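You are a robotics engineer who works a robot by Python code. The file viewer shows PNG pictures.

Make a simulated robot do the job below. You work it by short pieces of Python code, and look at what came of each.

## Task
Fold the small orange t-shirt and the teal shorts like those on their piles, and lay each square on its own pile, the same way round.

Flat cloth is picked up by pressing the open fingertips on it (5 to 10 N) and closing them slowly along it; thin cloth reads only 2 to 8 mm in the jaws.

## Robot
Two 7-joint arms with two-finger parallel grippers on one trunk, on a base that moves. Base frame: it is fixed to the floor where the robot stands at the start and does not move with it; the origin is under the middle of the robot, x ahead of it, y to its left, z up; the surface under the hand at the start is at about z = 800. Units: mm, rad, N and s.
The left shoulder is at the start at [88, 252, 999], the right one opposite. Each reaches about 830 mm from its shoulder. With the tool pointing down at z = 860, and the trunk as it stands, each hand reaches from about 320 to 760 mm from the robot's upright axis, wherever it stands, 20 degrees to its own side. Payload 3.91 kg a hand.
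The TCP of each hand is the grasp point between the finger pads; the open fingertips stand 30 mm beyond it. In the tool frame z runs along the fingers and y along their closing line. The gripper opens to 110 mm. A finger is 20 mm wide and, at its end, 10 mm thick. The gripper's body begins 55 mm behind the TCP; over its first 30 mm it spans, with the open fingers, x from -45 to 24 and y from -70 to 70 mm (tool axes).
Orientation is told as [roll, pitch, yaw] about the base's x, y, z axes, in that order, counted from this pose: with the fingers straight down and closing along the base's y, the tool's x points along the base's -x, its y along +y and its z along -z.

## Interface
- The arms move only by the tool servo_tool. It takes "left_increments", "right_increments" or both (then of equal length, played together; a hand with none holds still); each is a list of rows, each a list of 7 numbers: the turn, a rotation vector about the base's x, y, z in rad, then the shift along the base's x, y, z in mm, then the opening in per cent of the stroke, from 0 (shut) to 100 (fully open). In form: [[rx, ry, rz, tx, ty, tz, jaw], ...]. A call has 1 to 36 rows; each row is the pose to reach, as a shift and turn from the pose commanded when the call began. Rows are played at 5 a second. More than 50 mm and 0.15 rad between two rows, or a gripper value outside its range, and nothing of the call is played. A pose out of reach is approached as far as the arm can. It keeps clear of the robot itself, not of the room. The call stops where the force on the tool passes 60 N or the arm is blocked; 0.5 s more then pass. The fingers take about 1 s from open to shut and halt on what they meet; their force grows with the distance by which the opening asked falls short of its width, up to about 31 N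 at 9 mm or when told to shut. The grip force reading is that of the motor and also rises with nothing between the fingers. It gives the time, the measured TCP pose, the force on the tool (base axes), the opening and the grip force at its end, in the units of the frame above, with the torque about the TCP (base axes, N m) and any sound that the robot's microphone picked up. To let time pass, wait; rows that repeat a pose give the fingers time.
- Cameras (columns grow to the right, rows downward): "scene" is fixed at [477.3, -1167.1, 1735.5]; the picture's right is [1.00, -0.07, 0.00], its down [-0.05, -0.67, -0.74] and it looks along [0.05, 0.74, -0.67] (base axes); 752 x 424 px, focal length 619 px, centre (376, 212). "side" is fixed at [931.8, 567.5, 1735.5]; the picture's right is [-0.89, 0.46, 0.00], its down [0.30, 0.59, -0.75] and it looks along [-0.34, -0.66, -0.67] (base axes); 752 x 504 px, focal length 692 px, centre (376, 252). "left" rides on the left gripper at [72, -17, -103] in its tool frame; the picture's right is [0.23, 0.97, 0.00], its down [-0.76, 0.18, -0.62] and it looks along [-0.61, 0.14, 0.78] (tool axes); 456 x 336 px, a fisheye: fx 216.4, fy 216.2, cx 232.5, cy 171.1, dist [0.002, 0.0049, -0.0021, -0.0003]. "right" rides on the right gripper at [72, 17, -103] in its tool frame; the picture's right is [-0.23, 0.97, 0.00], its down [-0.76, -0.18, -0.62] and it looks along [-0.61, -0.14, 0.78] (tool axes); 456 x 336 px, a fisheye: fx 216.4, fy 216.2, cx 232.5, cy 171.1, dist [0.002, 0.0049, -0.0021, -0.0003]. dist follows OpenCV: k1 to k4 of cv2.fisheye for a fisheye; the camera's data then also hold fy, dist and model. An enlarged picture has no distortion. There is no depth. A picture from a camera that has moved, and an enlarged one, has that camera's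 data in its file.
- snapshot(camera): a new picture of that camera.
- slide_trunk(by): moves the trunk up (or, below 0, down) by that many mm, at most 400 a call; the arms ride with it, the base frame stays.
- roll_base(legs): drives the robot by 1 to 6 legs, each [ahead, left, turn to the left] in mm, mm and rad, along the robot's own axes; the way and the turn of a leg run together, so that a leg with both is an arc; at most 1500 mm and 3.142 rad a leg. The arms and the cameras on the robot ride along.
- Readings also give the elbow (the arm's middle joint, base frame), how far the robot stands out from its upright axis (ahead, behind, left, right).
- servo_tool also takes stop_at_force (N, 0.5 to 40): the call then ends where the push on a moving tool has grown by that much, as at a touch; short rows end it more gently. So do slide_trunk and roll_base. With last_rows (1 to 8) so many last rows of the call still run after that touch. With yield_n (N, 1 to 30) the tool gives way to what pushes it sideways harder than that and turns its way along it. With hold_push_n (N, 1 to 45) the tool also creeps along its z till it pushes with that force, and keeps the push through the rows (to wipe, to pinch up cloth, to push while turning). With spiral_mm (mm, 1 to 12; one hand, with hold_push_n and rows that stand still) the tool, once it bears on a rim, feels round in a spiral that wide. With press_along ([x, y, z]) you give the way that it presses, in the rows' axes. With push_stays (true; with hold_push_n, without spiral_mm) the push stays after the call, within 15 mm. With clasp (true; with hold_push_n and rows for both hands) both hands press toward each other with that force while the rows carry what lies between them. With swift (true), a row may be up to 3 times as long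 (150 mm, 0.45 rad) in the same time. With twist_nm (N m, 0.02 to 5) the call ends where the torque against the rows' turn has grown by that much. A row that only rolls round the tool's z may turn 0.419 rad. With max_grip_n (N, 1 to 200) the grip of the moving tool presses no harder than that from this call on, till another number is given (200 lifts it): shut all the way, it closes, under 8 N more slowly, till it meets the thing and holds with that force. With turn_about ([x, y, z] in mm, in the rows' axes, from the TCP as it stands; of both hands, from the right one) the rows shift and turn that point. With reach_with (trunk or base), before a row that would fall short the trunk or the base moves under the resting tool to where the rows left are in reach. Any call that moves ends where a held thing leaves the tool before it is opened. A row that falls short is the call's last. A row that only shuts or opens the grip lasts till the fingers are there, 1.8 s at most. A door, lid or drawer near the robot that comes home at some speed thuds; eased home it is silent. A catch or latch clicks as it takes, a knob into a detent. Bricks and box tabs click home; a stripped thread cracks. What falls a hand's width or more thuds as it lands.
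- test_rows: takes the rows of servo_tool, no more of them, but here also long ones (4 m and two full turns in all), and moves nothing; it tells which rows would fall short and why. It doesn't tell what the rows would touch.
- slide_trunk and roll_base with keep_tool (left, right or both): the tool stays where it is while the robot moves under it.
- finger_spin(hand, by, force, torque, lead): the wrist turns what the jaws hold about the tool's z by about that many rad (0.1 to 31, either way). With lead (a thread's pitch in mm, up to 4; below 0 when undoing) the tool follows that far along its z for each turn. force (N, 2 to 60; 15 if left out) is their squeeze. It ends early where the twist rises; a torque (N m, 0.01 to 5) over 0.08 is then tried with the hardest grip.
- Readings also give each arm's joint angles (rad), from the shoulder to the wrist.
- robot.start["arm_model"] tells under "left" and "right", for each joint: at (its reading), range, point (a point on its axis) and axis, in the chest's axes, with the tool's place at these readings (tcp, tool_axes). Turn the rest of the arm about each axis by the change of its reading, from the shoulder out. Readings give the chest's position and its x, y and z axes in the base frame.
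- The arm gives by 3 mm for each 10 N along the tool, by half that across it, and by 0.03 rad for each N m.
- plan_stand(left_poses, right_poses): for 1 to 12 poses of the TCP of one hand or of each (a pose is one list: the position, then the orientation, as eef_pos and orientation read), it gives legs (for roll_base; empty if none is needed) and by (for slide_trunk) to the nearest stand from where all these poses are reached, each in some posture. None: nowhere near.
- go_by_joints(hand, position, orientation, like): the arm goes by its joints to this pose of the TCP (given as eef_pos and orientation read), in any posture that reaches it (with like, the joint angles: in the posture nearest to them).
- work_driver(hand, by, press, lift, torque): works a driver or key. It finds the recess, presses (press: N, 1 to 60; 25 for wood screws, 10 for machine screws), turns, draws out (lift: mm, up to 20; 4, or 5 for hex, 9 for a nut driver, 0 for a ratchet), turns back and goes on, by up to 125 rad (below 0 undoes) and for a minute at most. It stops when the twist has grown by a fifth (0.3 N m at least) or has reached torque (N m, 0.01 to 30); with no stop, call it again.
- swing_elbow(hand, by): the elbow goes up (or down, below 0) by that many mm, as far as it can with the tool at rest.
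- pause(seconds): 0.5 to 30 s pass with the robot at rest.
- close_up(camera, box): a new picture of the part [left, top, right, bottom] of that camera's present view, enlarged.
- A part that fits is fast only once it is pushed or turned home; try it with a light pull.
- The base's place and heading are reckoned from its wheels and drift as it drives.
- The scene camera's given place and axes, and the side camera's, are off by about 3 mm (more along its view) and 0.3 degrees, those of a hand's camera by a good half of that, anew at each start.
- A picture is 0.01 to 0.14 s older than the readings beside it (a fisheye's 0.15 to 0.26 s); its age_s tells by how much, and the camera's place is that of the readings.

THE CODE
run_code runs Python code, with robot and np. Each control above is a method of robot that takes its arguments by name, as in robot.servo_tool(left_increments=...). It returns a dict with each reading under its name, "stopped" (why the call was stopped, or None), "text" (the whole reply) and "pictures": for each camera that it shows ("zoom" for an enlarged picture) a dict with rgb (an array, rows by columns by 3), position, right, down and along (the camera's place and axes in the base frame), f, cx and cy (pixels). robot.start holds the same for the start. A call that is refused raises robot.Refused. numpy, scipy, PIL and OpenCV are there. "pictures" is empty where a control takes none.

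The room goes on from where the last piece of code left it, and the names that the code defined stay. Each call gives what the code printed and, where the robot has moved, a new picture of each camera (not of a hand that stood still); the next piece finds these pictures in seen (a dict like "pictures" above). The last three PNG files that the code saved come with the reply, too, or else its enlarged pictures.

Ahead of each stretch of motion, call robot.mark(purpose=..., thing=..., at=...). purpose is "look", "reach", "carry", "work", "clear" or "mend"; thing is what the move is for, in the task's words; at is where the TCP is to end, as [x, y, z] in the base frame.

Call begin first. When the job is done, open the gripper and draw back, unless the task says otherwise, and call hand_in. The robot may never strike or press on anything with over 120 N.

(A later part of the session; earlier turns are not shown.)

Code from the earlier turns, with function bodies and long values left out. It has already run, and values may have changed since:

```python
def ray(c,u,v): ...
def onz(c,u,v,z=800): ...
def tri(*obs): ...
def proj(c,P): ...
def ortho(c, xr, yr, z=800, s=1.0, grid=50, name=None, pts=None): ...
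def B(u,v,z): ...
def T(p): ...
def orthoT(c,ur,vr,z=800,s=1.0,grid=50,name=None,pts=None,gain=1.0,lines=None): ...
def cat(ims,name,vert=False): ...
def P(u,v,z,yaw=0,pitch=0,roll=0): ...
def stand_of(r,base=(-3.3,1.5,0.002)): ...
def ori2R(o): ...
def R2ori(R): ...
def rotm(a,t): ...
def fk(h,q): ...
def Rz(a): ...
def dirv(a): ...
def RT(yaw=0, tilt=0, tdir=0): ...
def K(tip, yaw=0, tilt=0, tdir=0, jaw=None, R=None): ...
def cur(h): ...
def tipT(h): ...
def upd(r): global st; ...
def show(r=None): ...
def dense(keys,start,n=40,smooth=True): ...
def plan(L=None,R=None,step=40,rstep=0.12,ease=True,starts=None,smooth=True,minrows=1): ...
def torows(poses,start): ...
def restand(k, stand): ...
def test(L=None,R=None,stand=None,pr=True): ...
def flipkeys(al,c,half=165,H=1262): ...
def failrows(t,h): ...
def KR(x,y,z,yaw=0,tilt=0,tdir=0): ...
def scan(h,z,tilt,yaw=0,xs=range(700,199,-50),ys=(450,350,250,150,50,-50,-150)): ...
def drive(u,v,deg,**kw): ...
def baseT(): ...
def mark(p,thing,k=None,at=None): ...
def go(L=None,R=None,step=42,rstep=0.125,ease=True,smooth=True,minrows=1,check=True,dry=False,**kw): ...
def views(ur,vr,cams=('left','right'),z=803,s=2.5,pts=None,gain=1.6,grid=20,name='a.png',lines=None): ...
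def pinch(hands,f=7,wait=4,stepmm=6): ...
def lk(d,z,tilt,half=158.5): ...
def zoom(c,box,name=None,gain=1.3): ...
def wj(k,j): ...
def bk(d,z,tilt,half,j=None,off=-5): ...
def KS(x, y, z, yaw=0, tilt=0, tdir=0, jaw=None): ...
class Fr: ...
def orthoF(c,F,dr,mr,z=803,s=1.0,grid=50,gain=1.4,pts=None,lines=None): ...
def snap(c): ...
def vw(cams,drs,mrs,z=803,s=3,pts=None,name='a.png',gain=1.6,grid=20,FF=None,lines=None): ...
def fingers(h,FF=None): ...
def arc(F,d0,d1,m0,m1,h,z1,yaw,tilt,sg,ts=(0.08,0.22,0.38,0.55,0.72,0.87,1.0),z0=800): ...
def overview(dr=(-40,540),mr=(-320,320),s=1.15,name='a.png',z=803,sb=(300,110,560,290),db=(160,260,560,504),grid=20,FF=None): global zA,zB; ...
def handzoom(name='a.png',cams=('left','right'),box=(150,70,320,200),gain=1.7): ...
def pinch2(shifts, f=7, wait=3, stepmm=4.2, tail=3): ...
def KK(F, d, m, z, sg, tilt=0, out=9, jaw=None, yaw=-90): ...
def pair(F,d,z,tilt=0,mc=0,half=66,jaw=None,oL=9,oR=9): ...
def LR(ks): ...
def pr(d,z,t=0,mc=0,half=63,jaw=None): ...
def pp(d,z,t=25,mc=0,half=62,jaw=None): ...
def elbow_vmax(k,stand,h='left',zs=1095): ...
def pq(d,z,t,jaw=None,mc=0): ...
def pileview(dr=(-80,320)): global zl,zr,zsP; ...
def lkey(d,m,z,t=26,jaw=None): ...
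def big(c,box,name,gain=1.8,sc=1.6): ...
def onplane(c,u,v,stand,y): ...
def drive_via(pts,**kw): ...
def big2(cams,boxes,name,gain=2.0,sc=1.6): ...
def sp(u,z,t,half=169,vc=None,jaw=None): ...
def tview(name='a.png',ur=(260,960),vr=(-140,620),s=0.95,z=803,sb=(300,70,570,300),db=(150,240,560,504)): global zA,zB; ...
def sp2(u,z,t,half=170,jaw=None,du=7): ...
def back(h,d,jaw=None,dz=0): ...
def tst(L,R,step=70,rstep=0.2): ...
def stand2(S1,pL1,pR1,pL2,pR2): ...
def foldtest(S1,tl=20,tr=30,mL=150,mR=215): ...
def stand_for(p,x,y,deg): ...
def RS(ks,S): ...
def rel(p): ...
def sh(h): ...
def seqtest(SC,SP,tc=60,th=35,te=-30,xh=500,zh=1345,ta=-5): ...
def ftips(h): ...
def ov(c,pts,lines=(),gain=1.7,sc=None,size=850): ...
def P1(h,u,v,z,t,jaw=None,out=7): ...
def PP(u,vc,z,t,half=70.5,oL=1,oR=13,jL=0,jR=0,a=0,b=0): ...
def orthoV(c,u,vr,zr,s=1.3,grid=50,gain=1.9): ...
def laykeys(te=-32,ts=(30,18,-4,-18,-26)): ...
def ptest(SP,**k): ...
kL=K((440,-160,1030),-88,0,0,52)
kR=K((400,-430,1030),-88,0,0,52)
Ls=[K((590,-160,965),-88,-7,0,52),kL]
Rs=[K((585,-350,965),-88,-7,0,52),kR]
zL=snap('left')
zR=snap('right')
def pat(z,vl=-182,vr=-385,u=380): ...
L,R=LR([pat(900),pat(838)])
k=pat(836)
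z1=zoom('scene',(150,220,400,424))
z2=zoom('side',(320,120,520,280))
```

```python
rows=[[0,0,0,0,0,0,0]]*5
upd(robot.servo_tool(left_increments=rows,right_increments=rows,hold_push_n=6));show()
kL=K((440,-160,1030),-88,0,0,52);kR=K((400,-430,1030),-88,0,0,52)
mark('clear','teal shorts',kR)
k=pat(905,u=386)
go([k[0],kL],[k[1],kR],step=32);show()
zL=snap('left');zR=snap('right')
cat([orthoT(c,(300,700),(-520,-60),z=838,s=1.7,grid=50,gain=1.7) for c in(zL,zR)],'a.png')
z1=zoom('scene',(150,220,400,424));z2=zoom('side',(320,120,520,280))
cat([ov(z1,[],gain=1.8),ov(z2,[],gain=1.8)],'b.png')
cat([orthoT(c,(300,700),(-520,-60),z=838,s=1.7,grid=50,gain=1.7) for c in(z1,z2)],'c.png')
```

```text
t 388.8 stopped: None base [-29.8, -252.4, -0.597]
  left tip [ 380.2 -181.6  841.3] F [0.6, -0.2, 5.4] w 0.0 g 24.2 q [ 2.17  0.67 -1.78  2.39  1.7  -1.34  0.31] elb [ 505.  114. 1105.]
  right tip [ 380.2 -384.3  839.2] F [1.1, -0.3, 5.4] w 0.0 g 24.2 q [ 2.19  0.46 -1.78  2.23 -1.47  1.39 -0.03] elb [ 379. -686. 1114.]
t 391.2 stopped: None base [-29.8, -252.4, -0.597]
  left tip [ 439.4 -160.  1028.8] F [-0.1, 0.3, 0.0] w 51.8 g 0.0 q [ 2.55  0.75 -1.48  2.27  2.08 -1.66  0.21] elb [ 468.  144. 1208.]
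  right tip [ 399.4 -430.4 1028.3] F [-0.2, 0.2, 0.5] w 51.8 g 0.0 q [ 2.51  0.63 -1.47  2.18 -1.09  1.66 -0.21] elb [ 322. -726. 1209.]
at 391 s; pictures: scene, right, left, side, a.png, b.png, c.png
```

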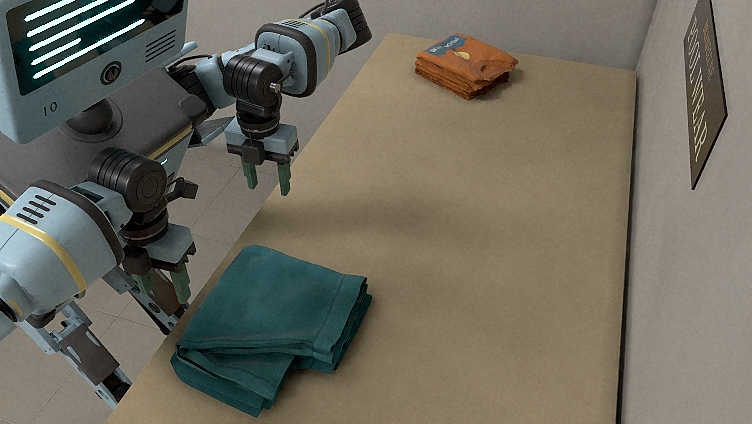

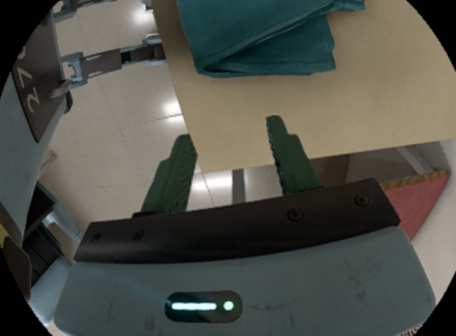

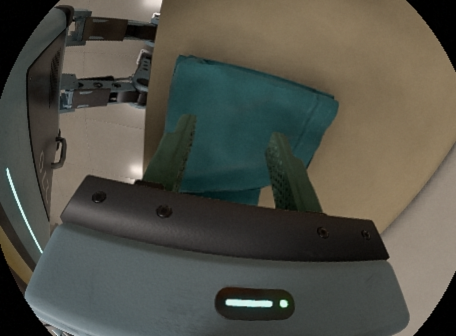

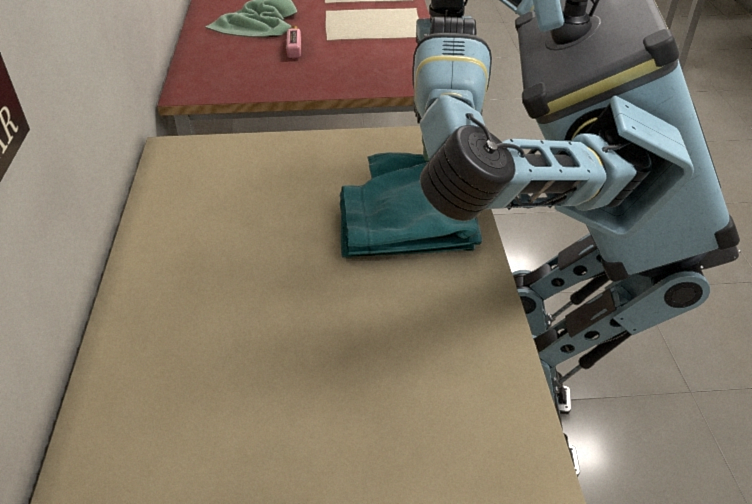

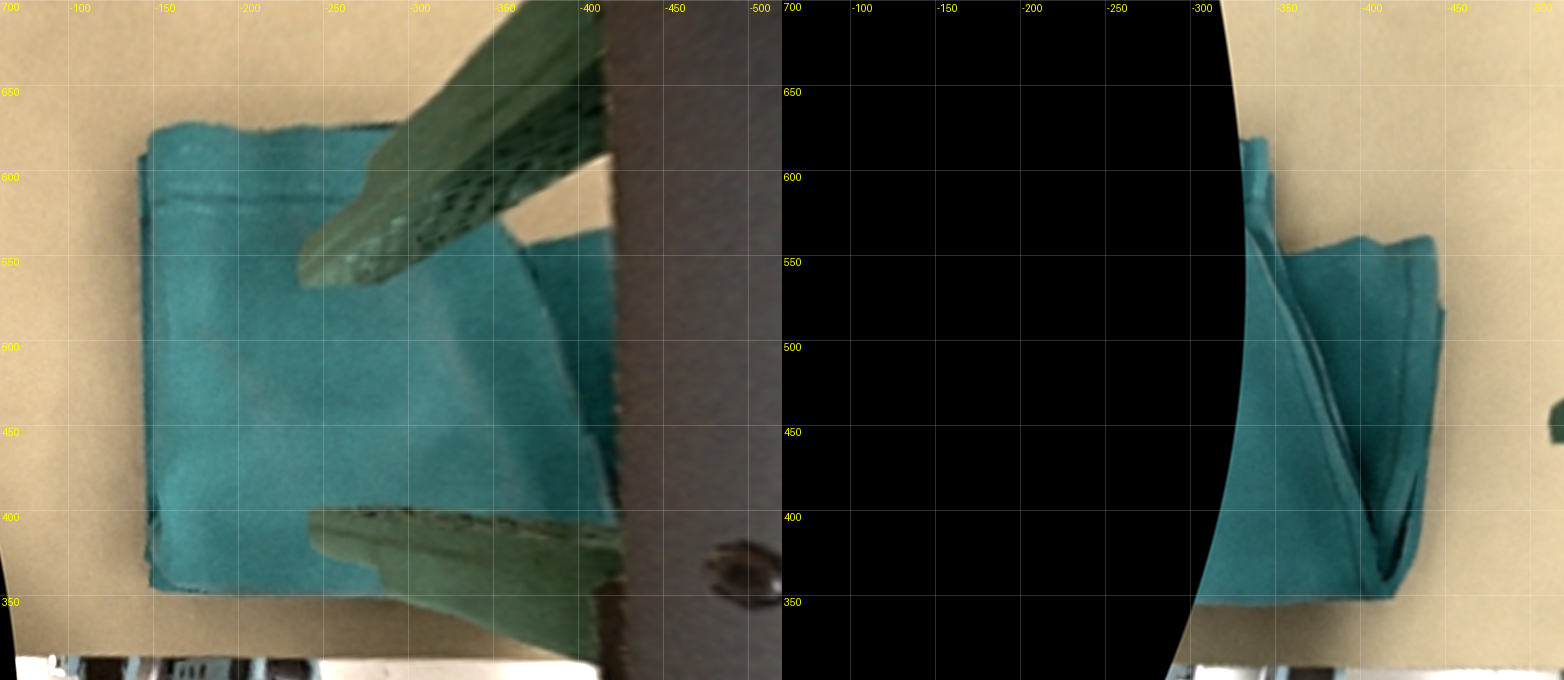

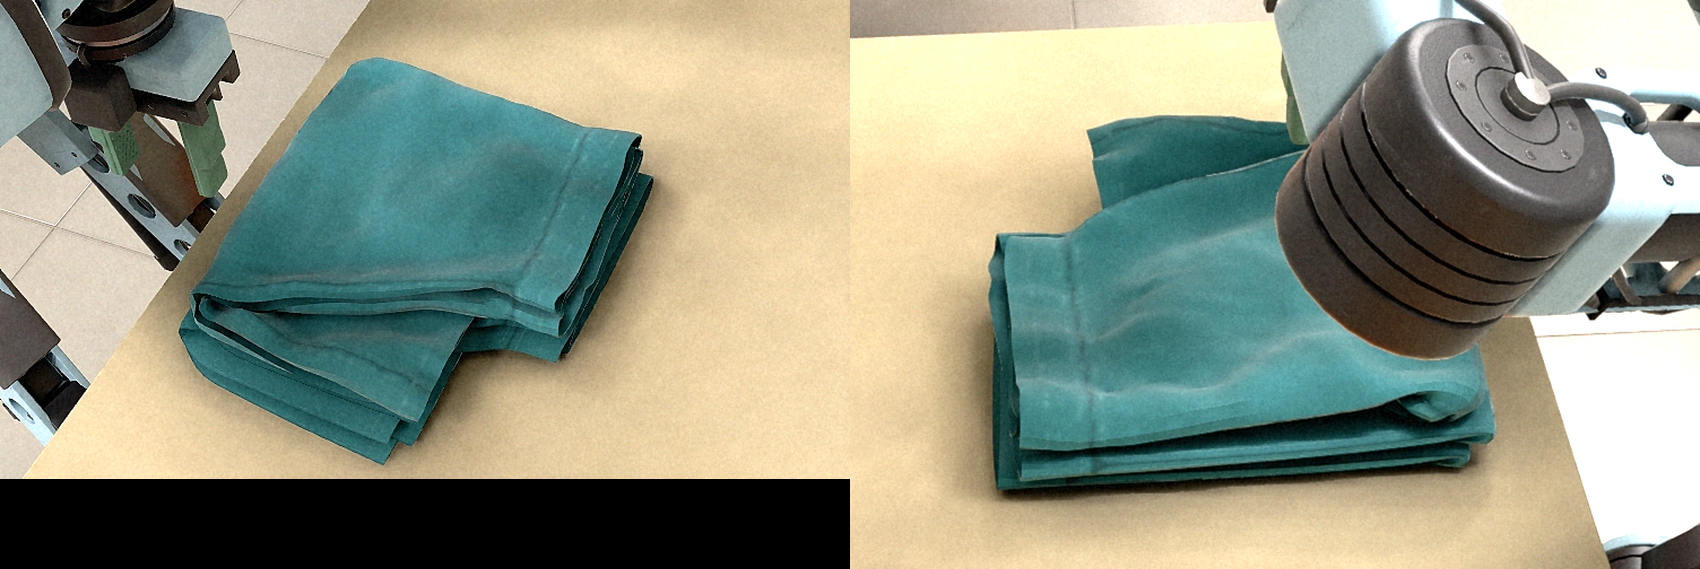

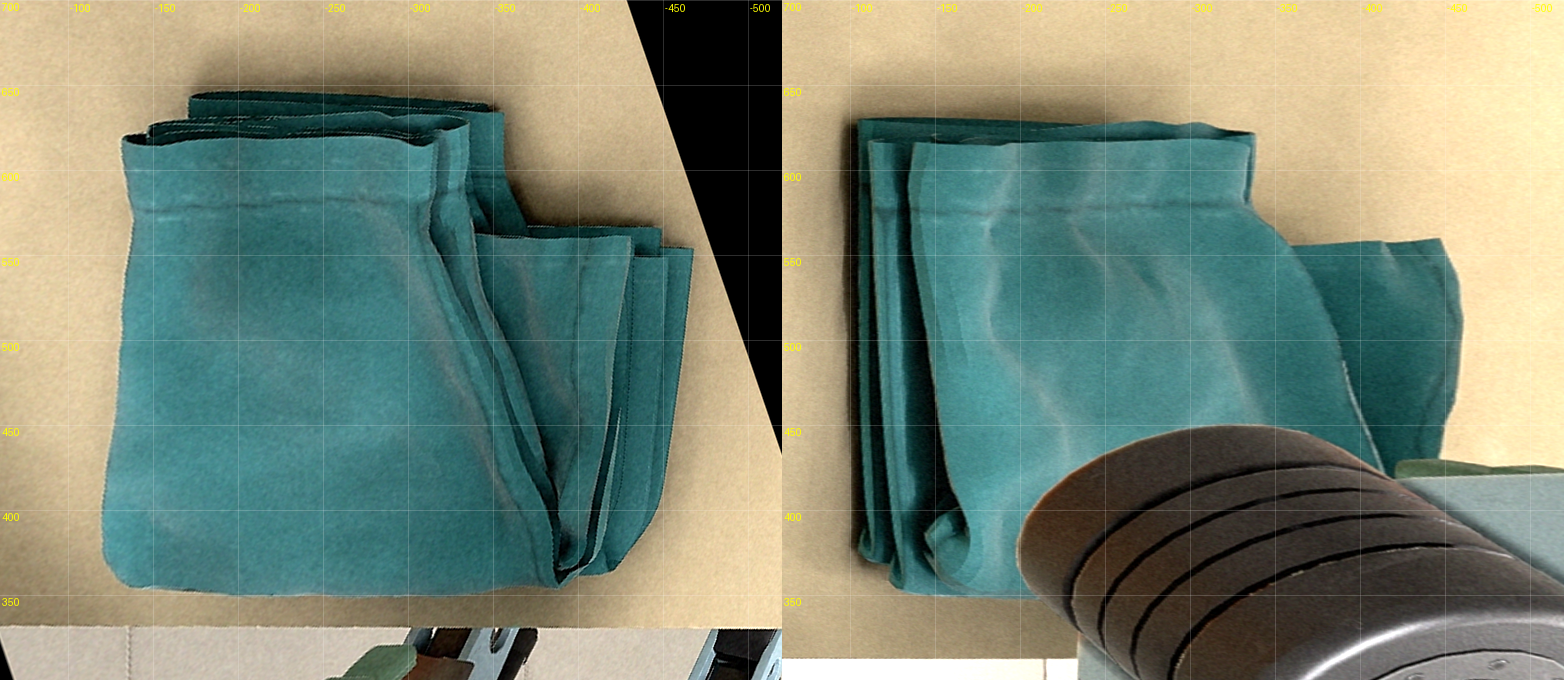

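```python
kL=K((440,-130,1070),-88,0,0,110);kR=K((400,-450,1070),-88,0,0,110)
mark('clear','teal shorts',at=B(200,-400,1100))
go([kL],[kR],step=15)
upd(robot.roll_base(legs=[[-220,0,0]]));show()
z1=zoom('scene',(150,220,400,424));z2=zoom('side',(320,120,520,280))
cat([ov(z1,[],gain=1.8),ov(z2,[],gain=1.8)],'b.png')
z5=zoom('scene',(400,20,535,110))
cat([ov(z5,[],gain=1.7,size=1300)],'a.png')
cat([orthoT(z5,(400,800),(580,980),z=865,s=2,grid=50,gain=1.7)],'c.png')
```

```text
t 394.5 stopped: None base [-204.9, -134.1, -0.601]
  left tip [ 227.4  -87.8 1070. ] F [0.2, 0.5, 0.1] w 109.8 g 0.0 q [ 2.62  0.84 -1.43  2.24  2.18 -1.75  0.14] elb [ 236.  212. 1219.]
  right tip [ 186.6 -407.5 1069.6] F [-0.2, -0.1, -0.1] w 109.8 g 0.0 q [ 2.58  0.68 -1.42  2.13 -1.02  1.73 -0.28] elb [  90. -693. 1224.]
at 395 s; pictures: scene, right, left, side, b.png, a.png, c.png
```

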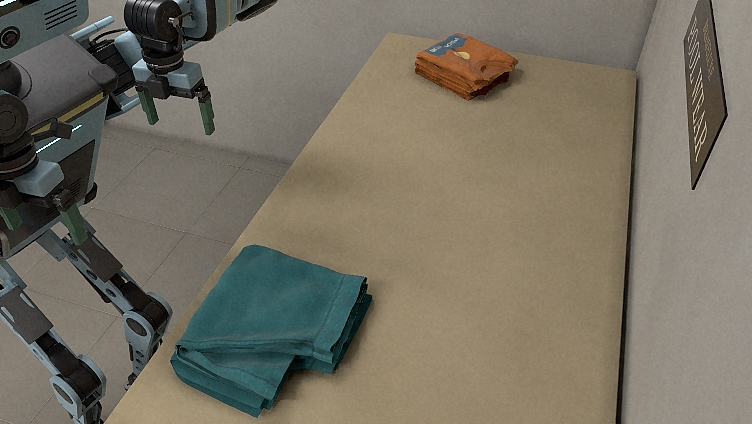

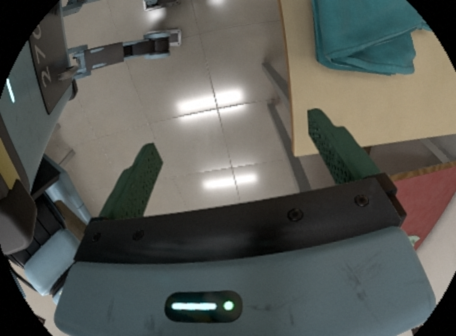

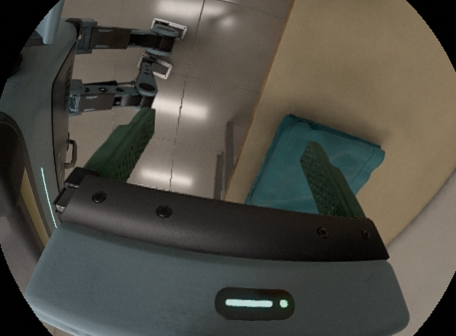

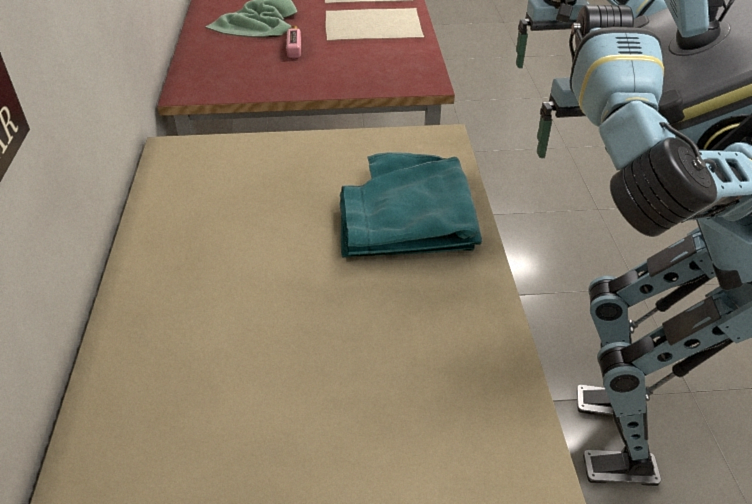

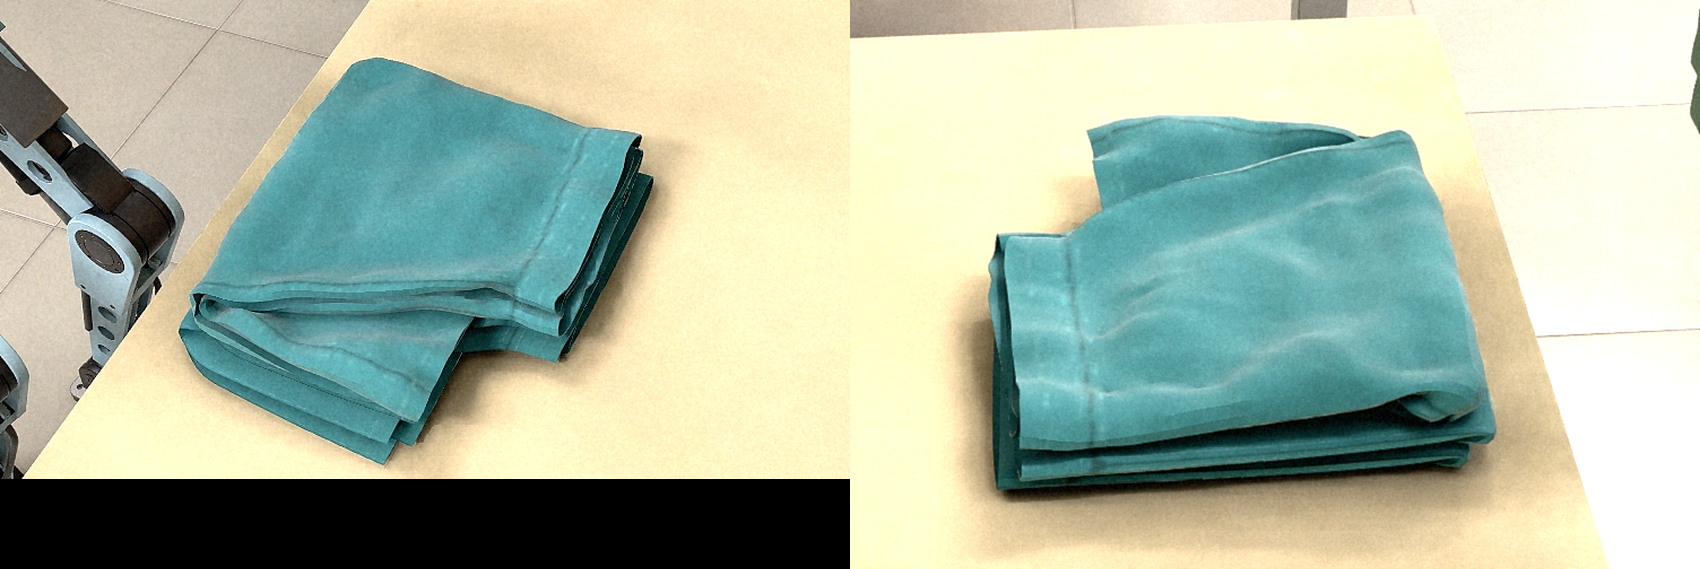

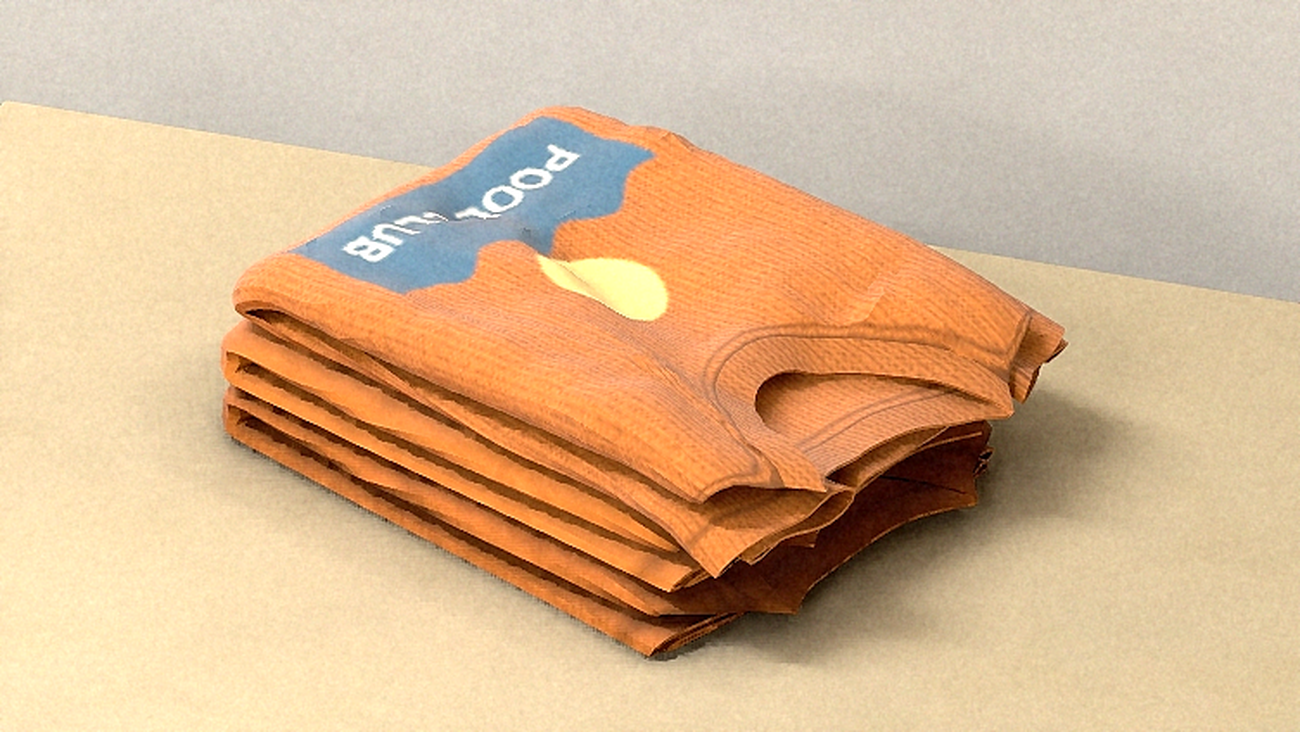

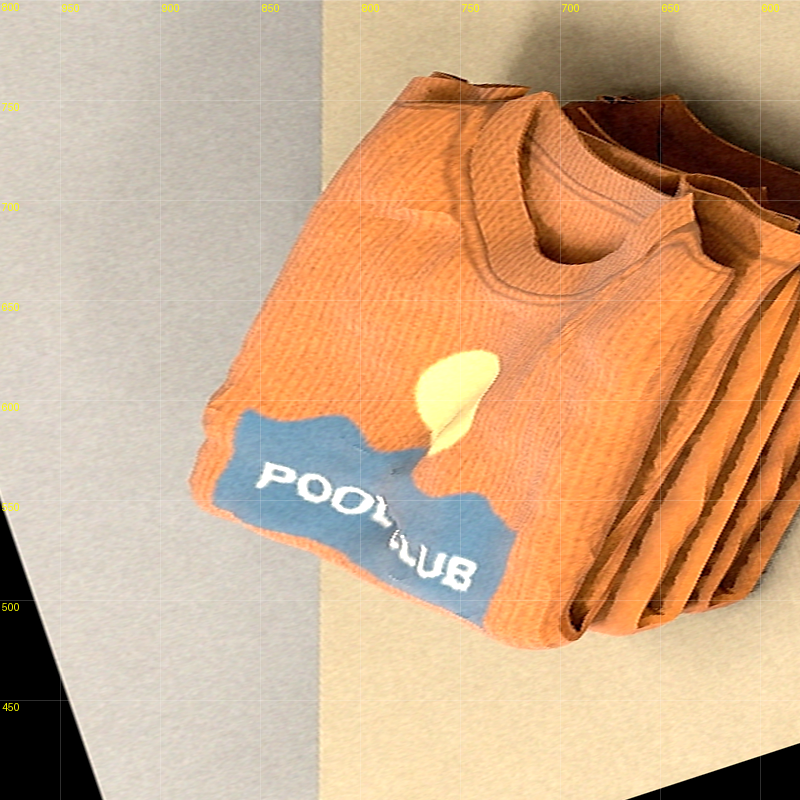

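Request:
hand_in()

```text
Handed in.
```

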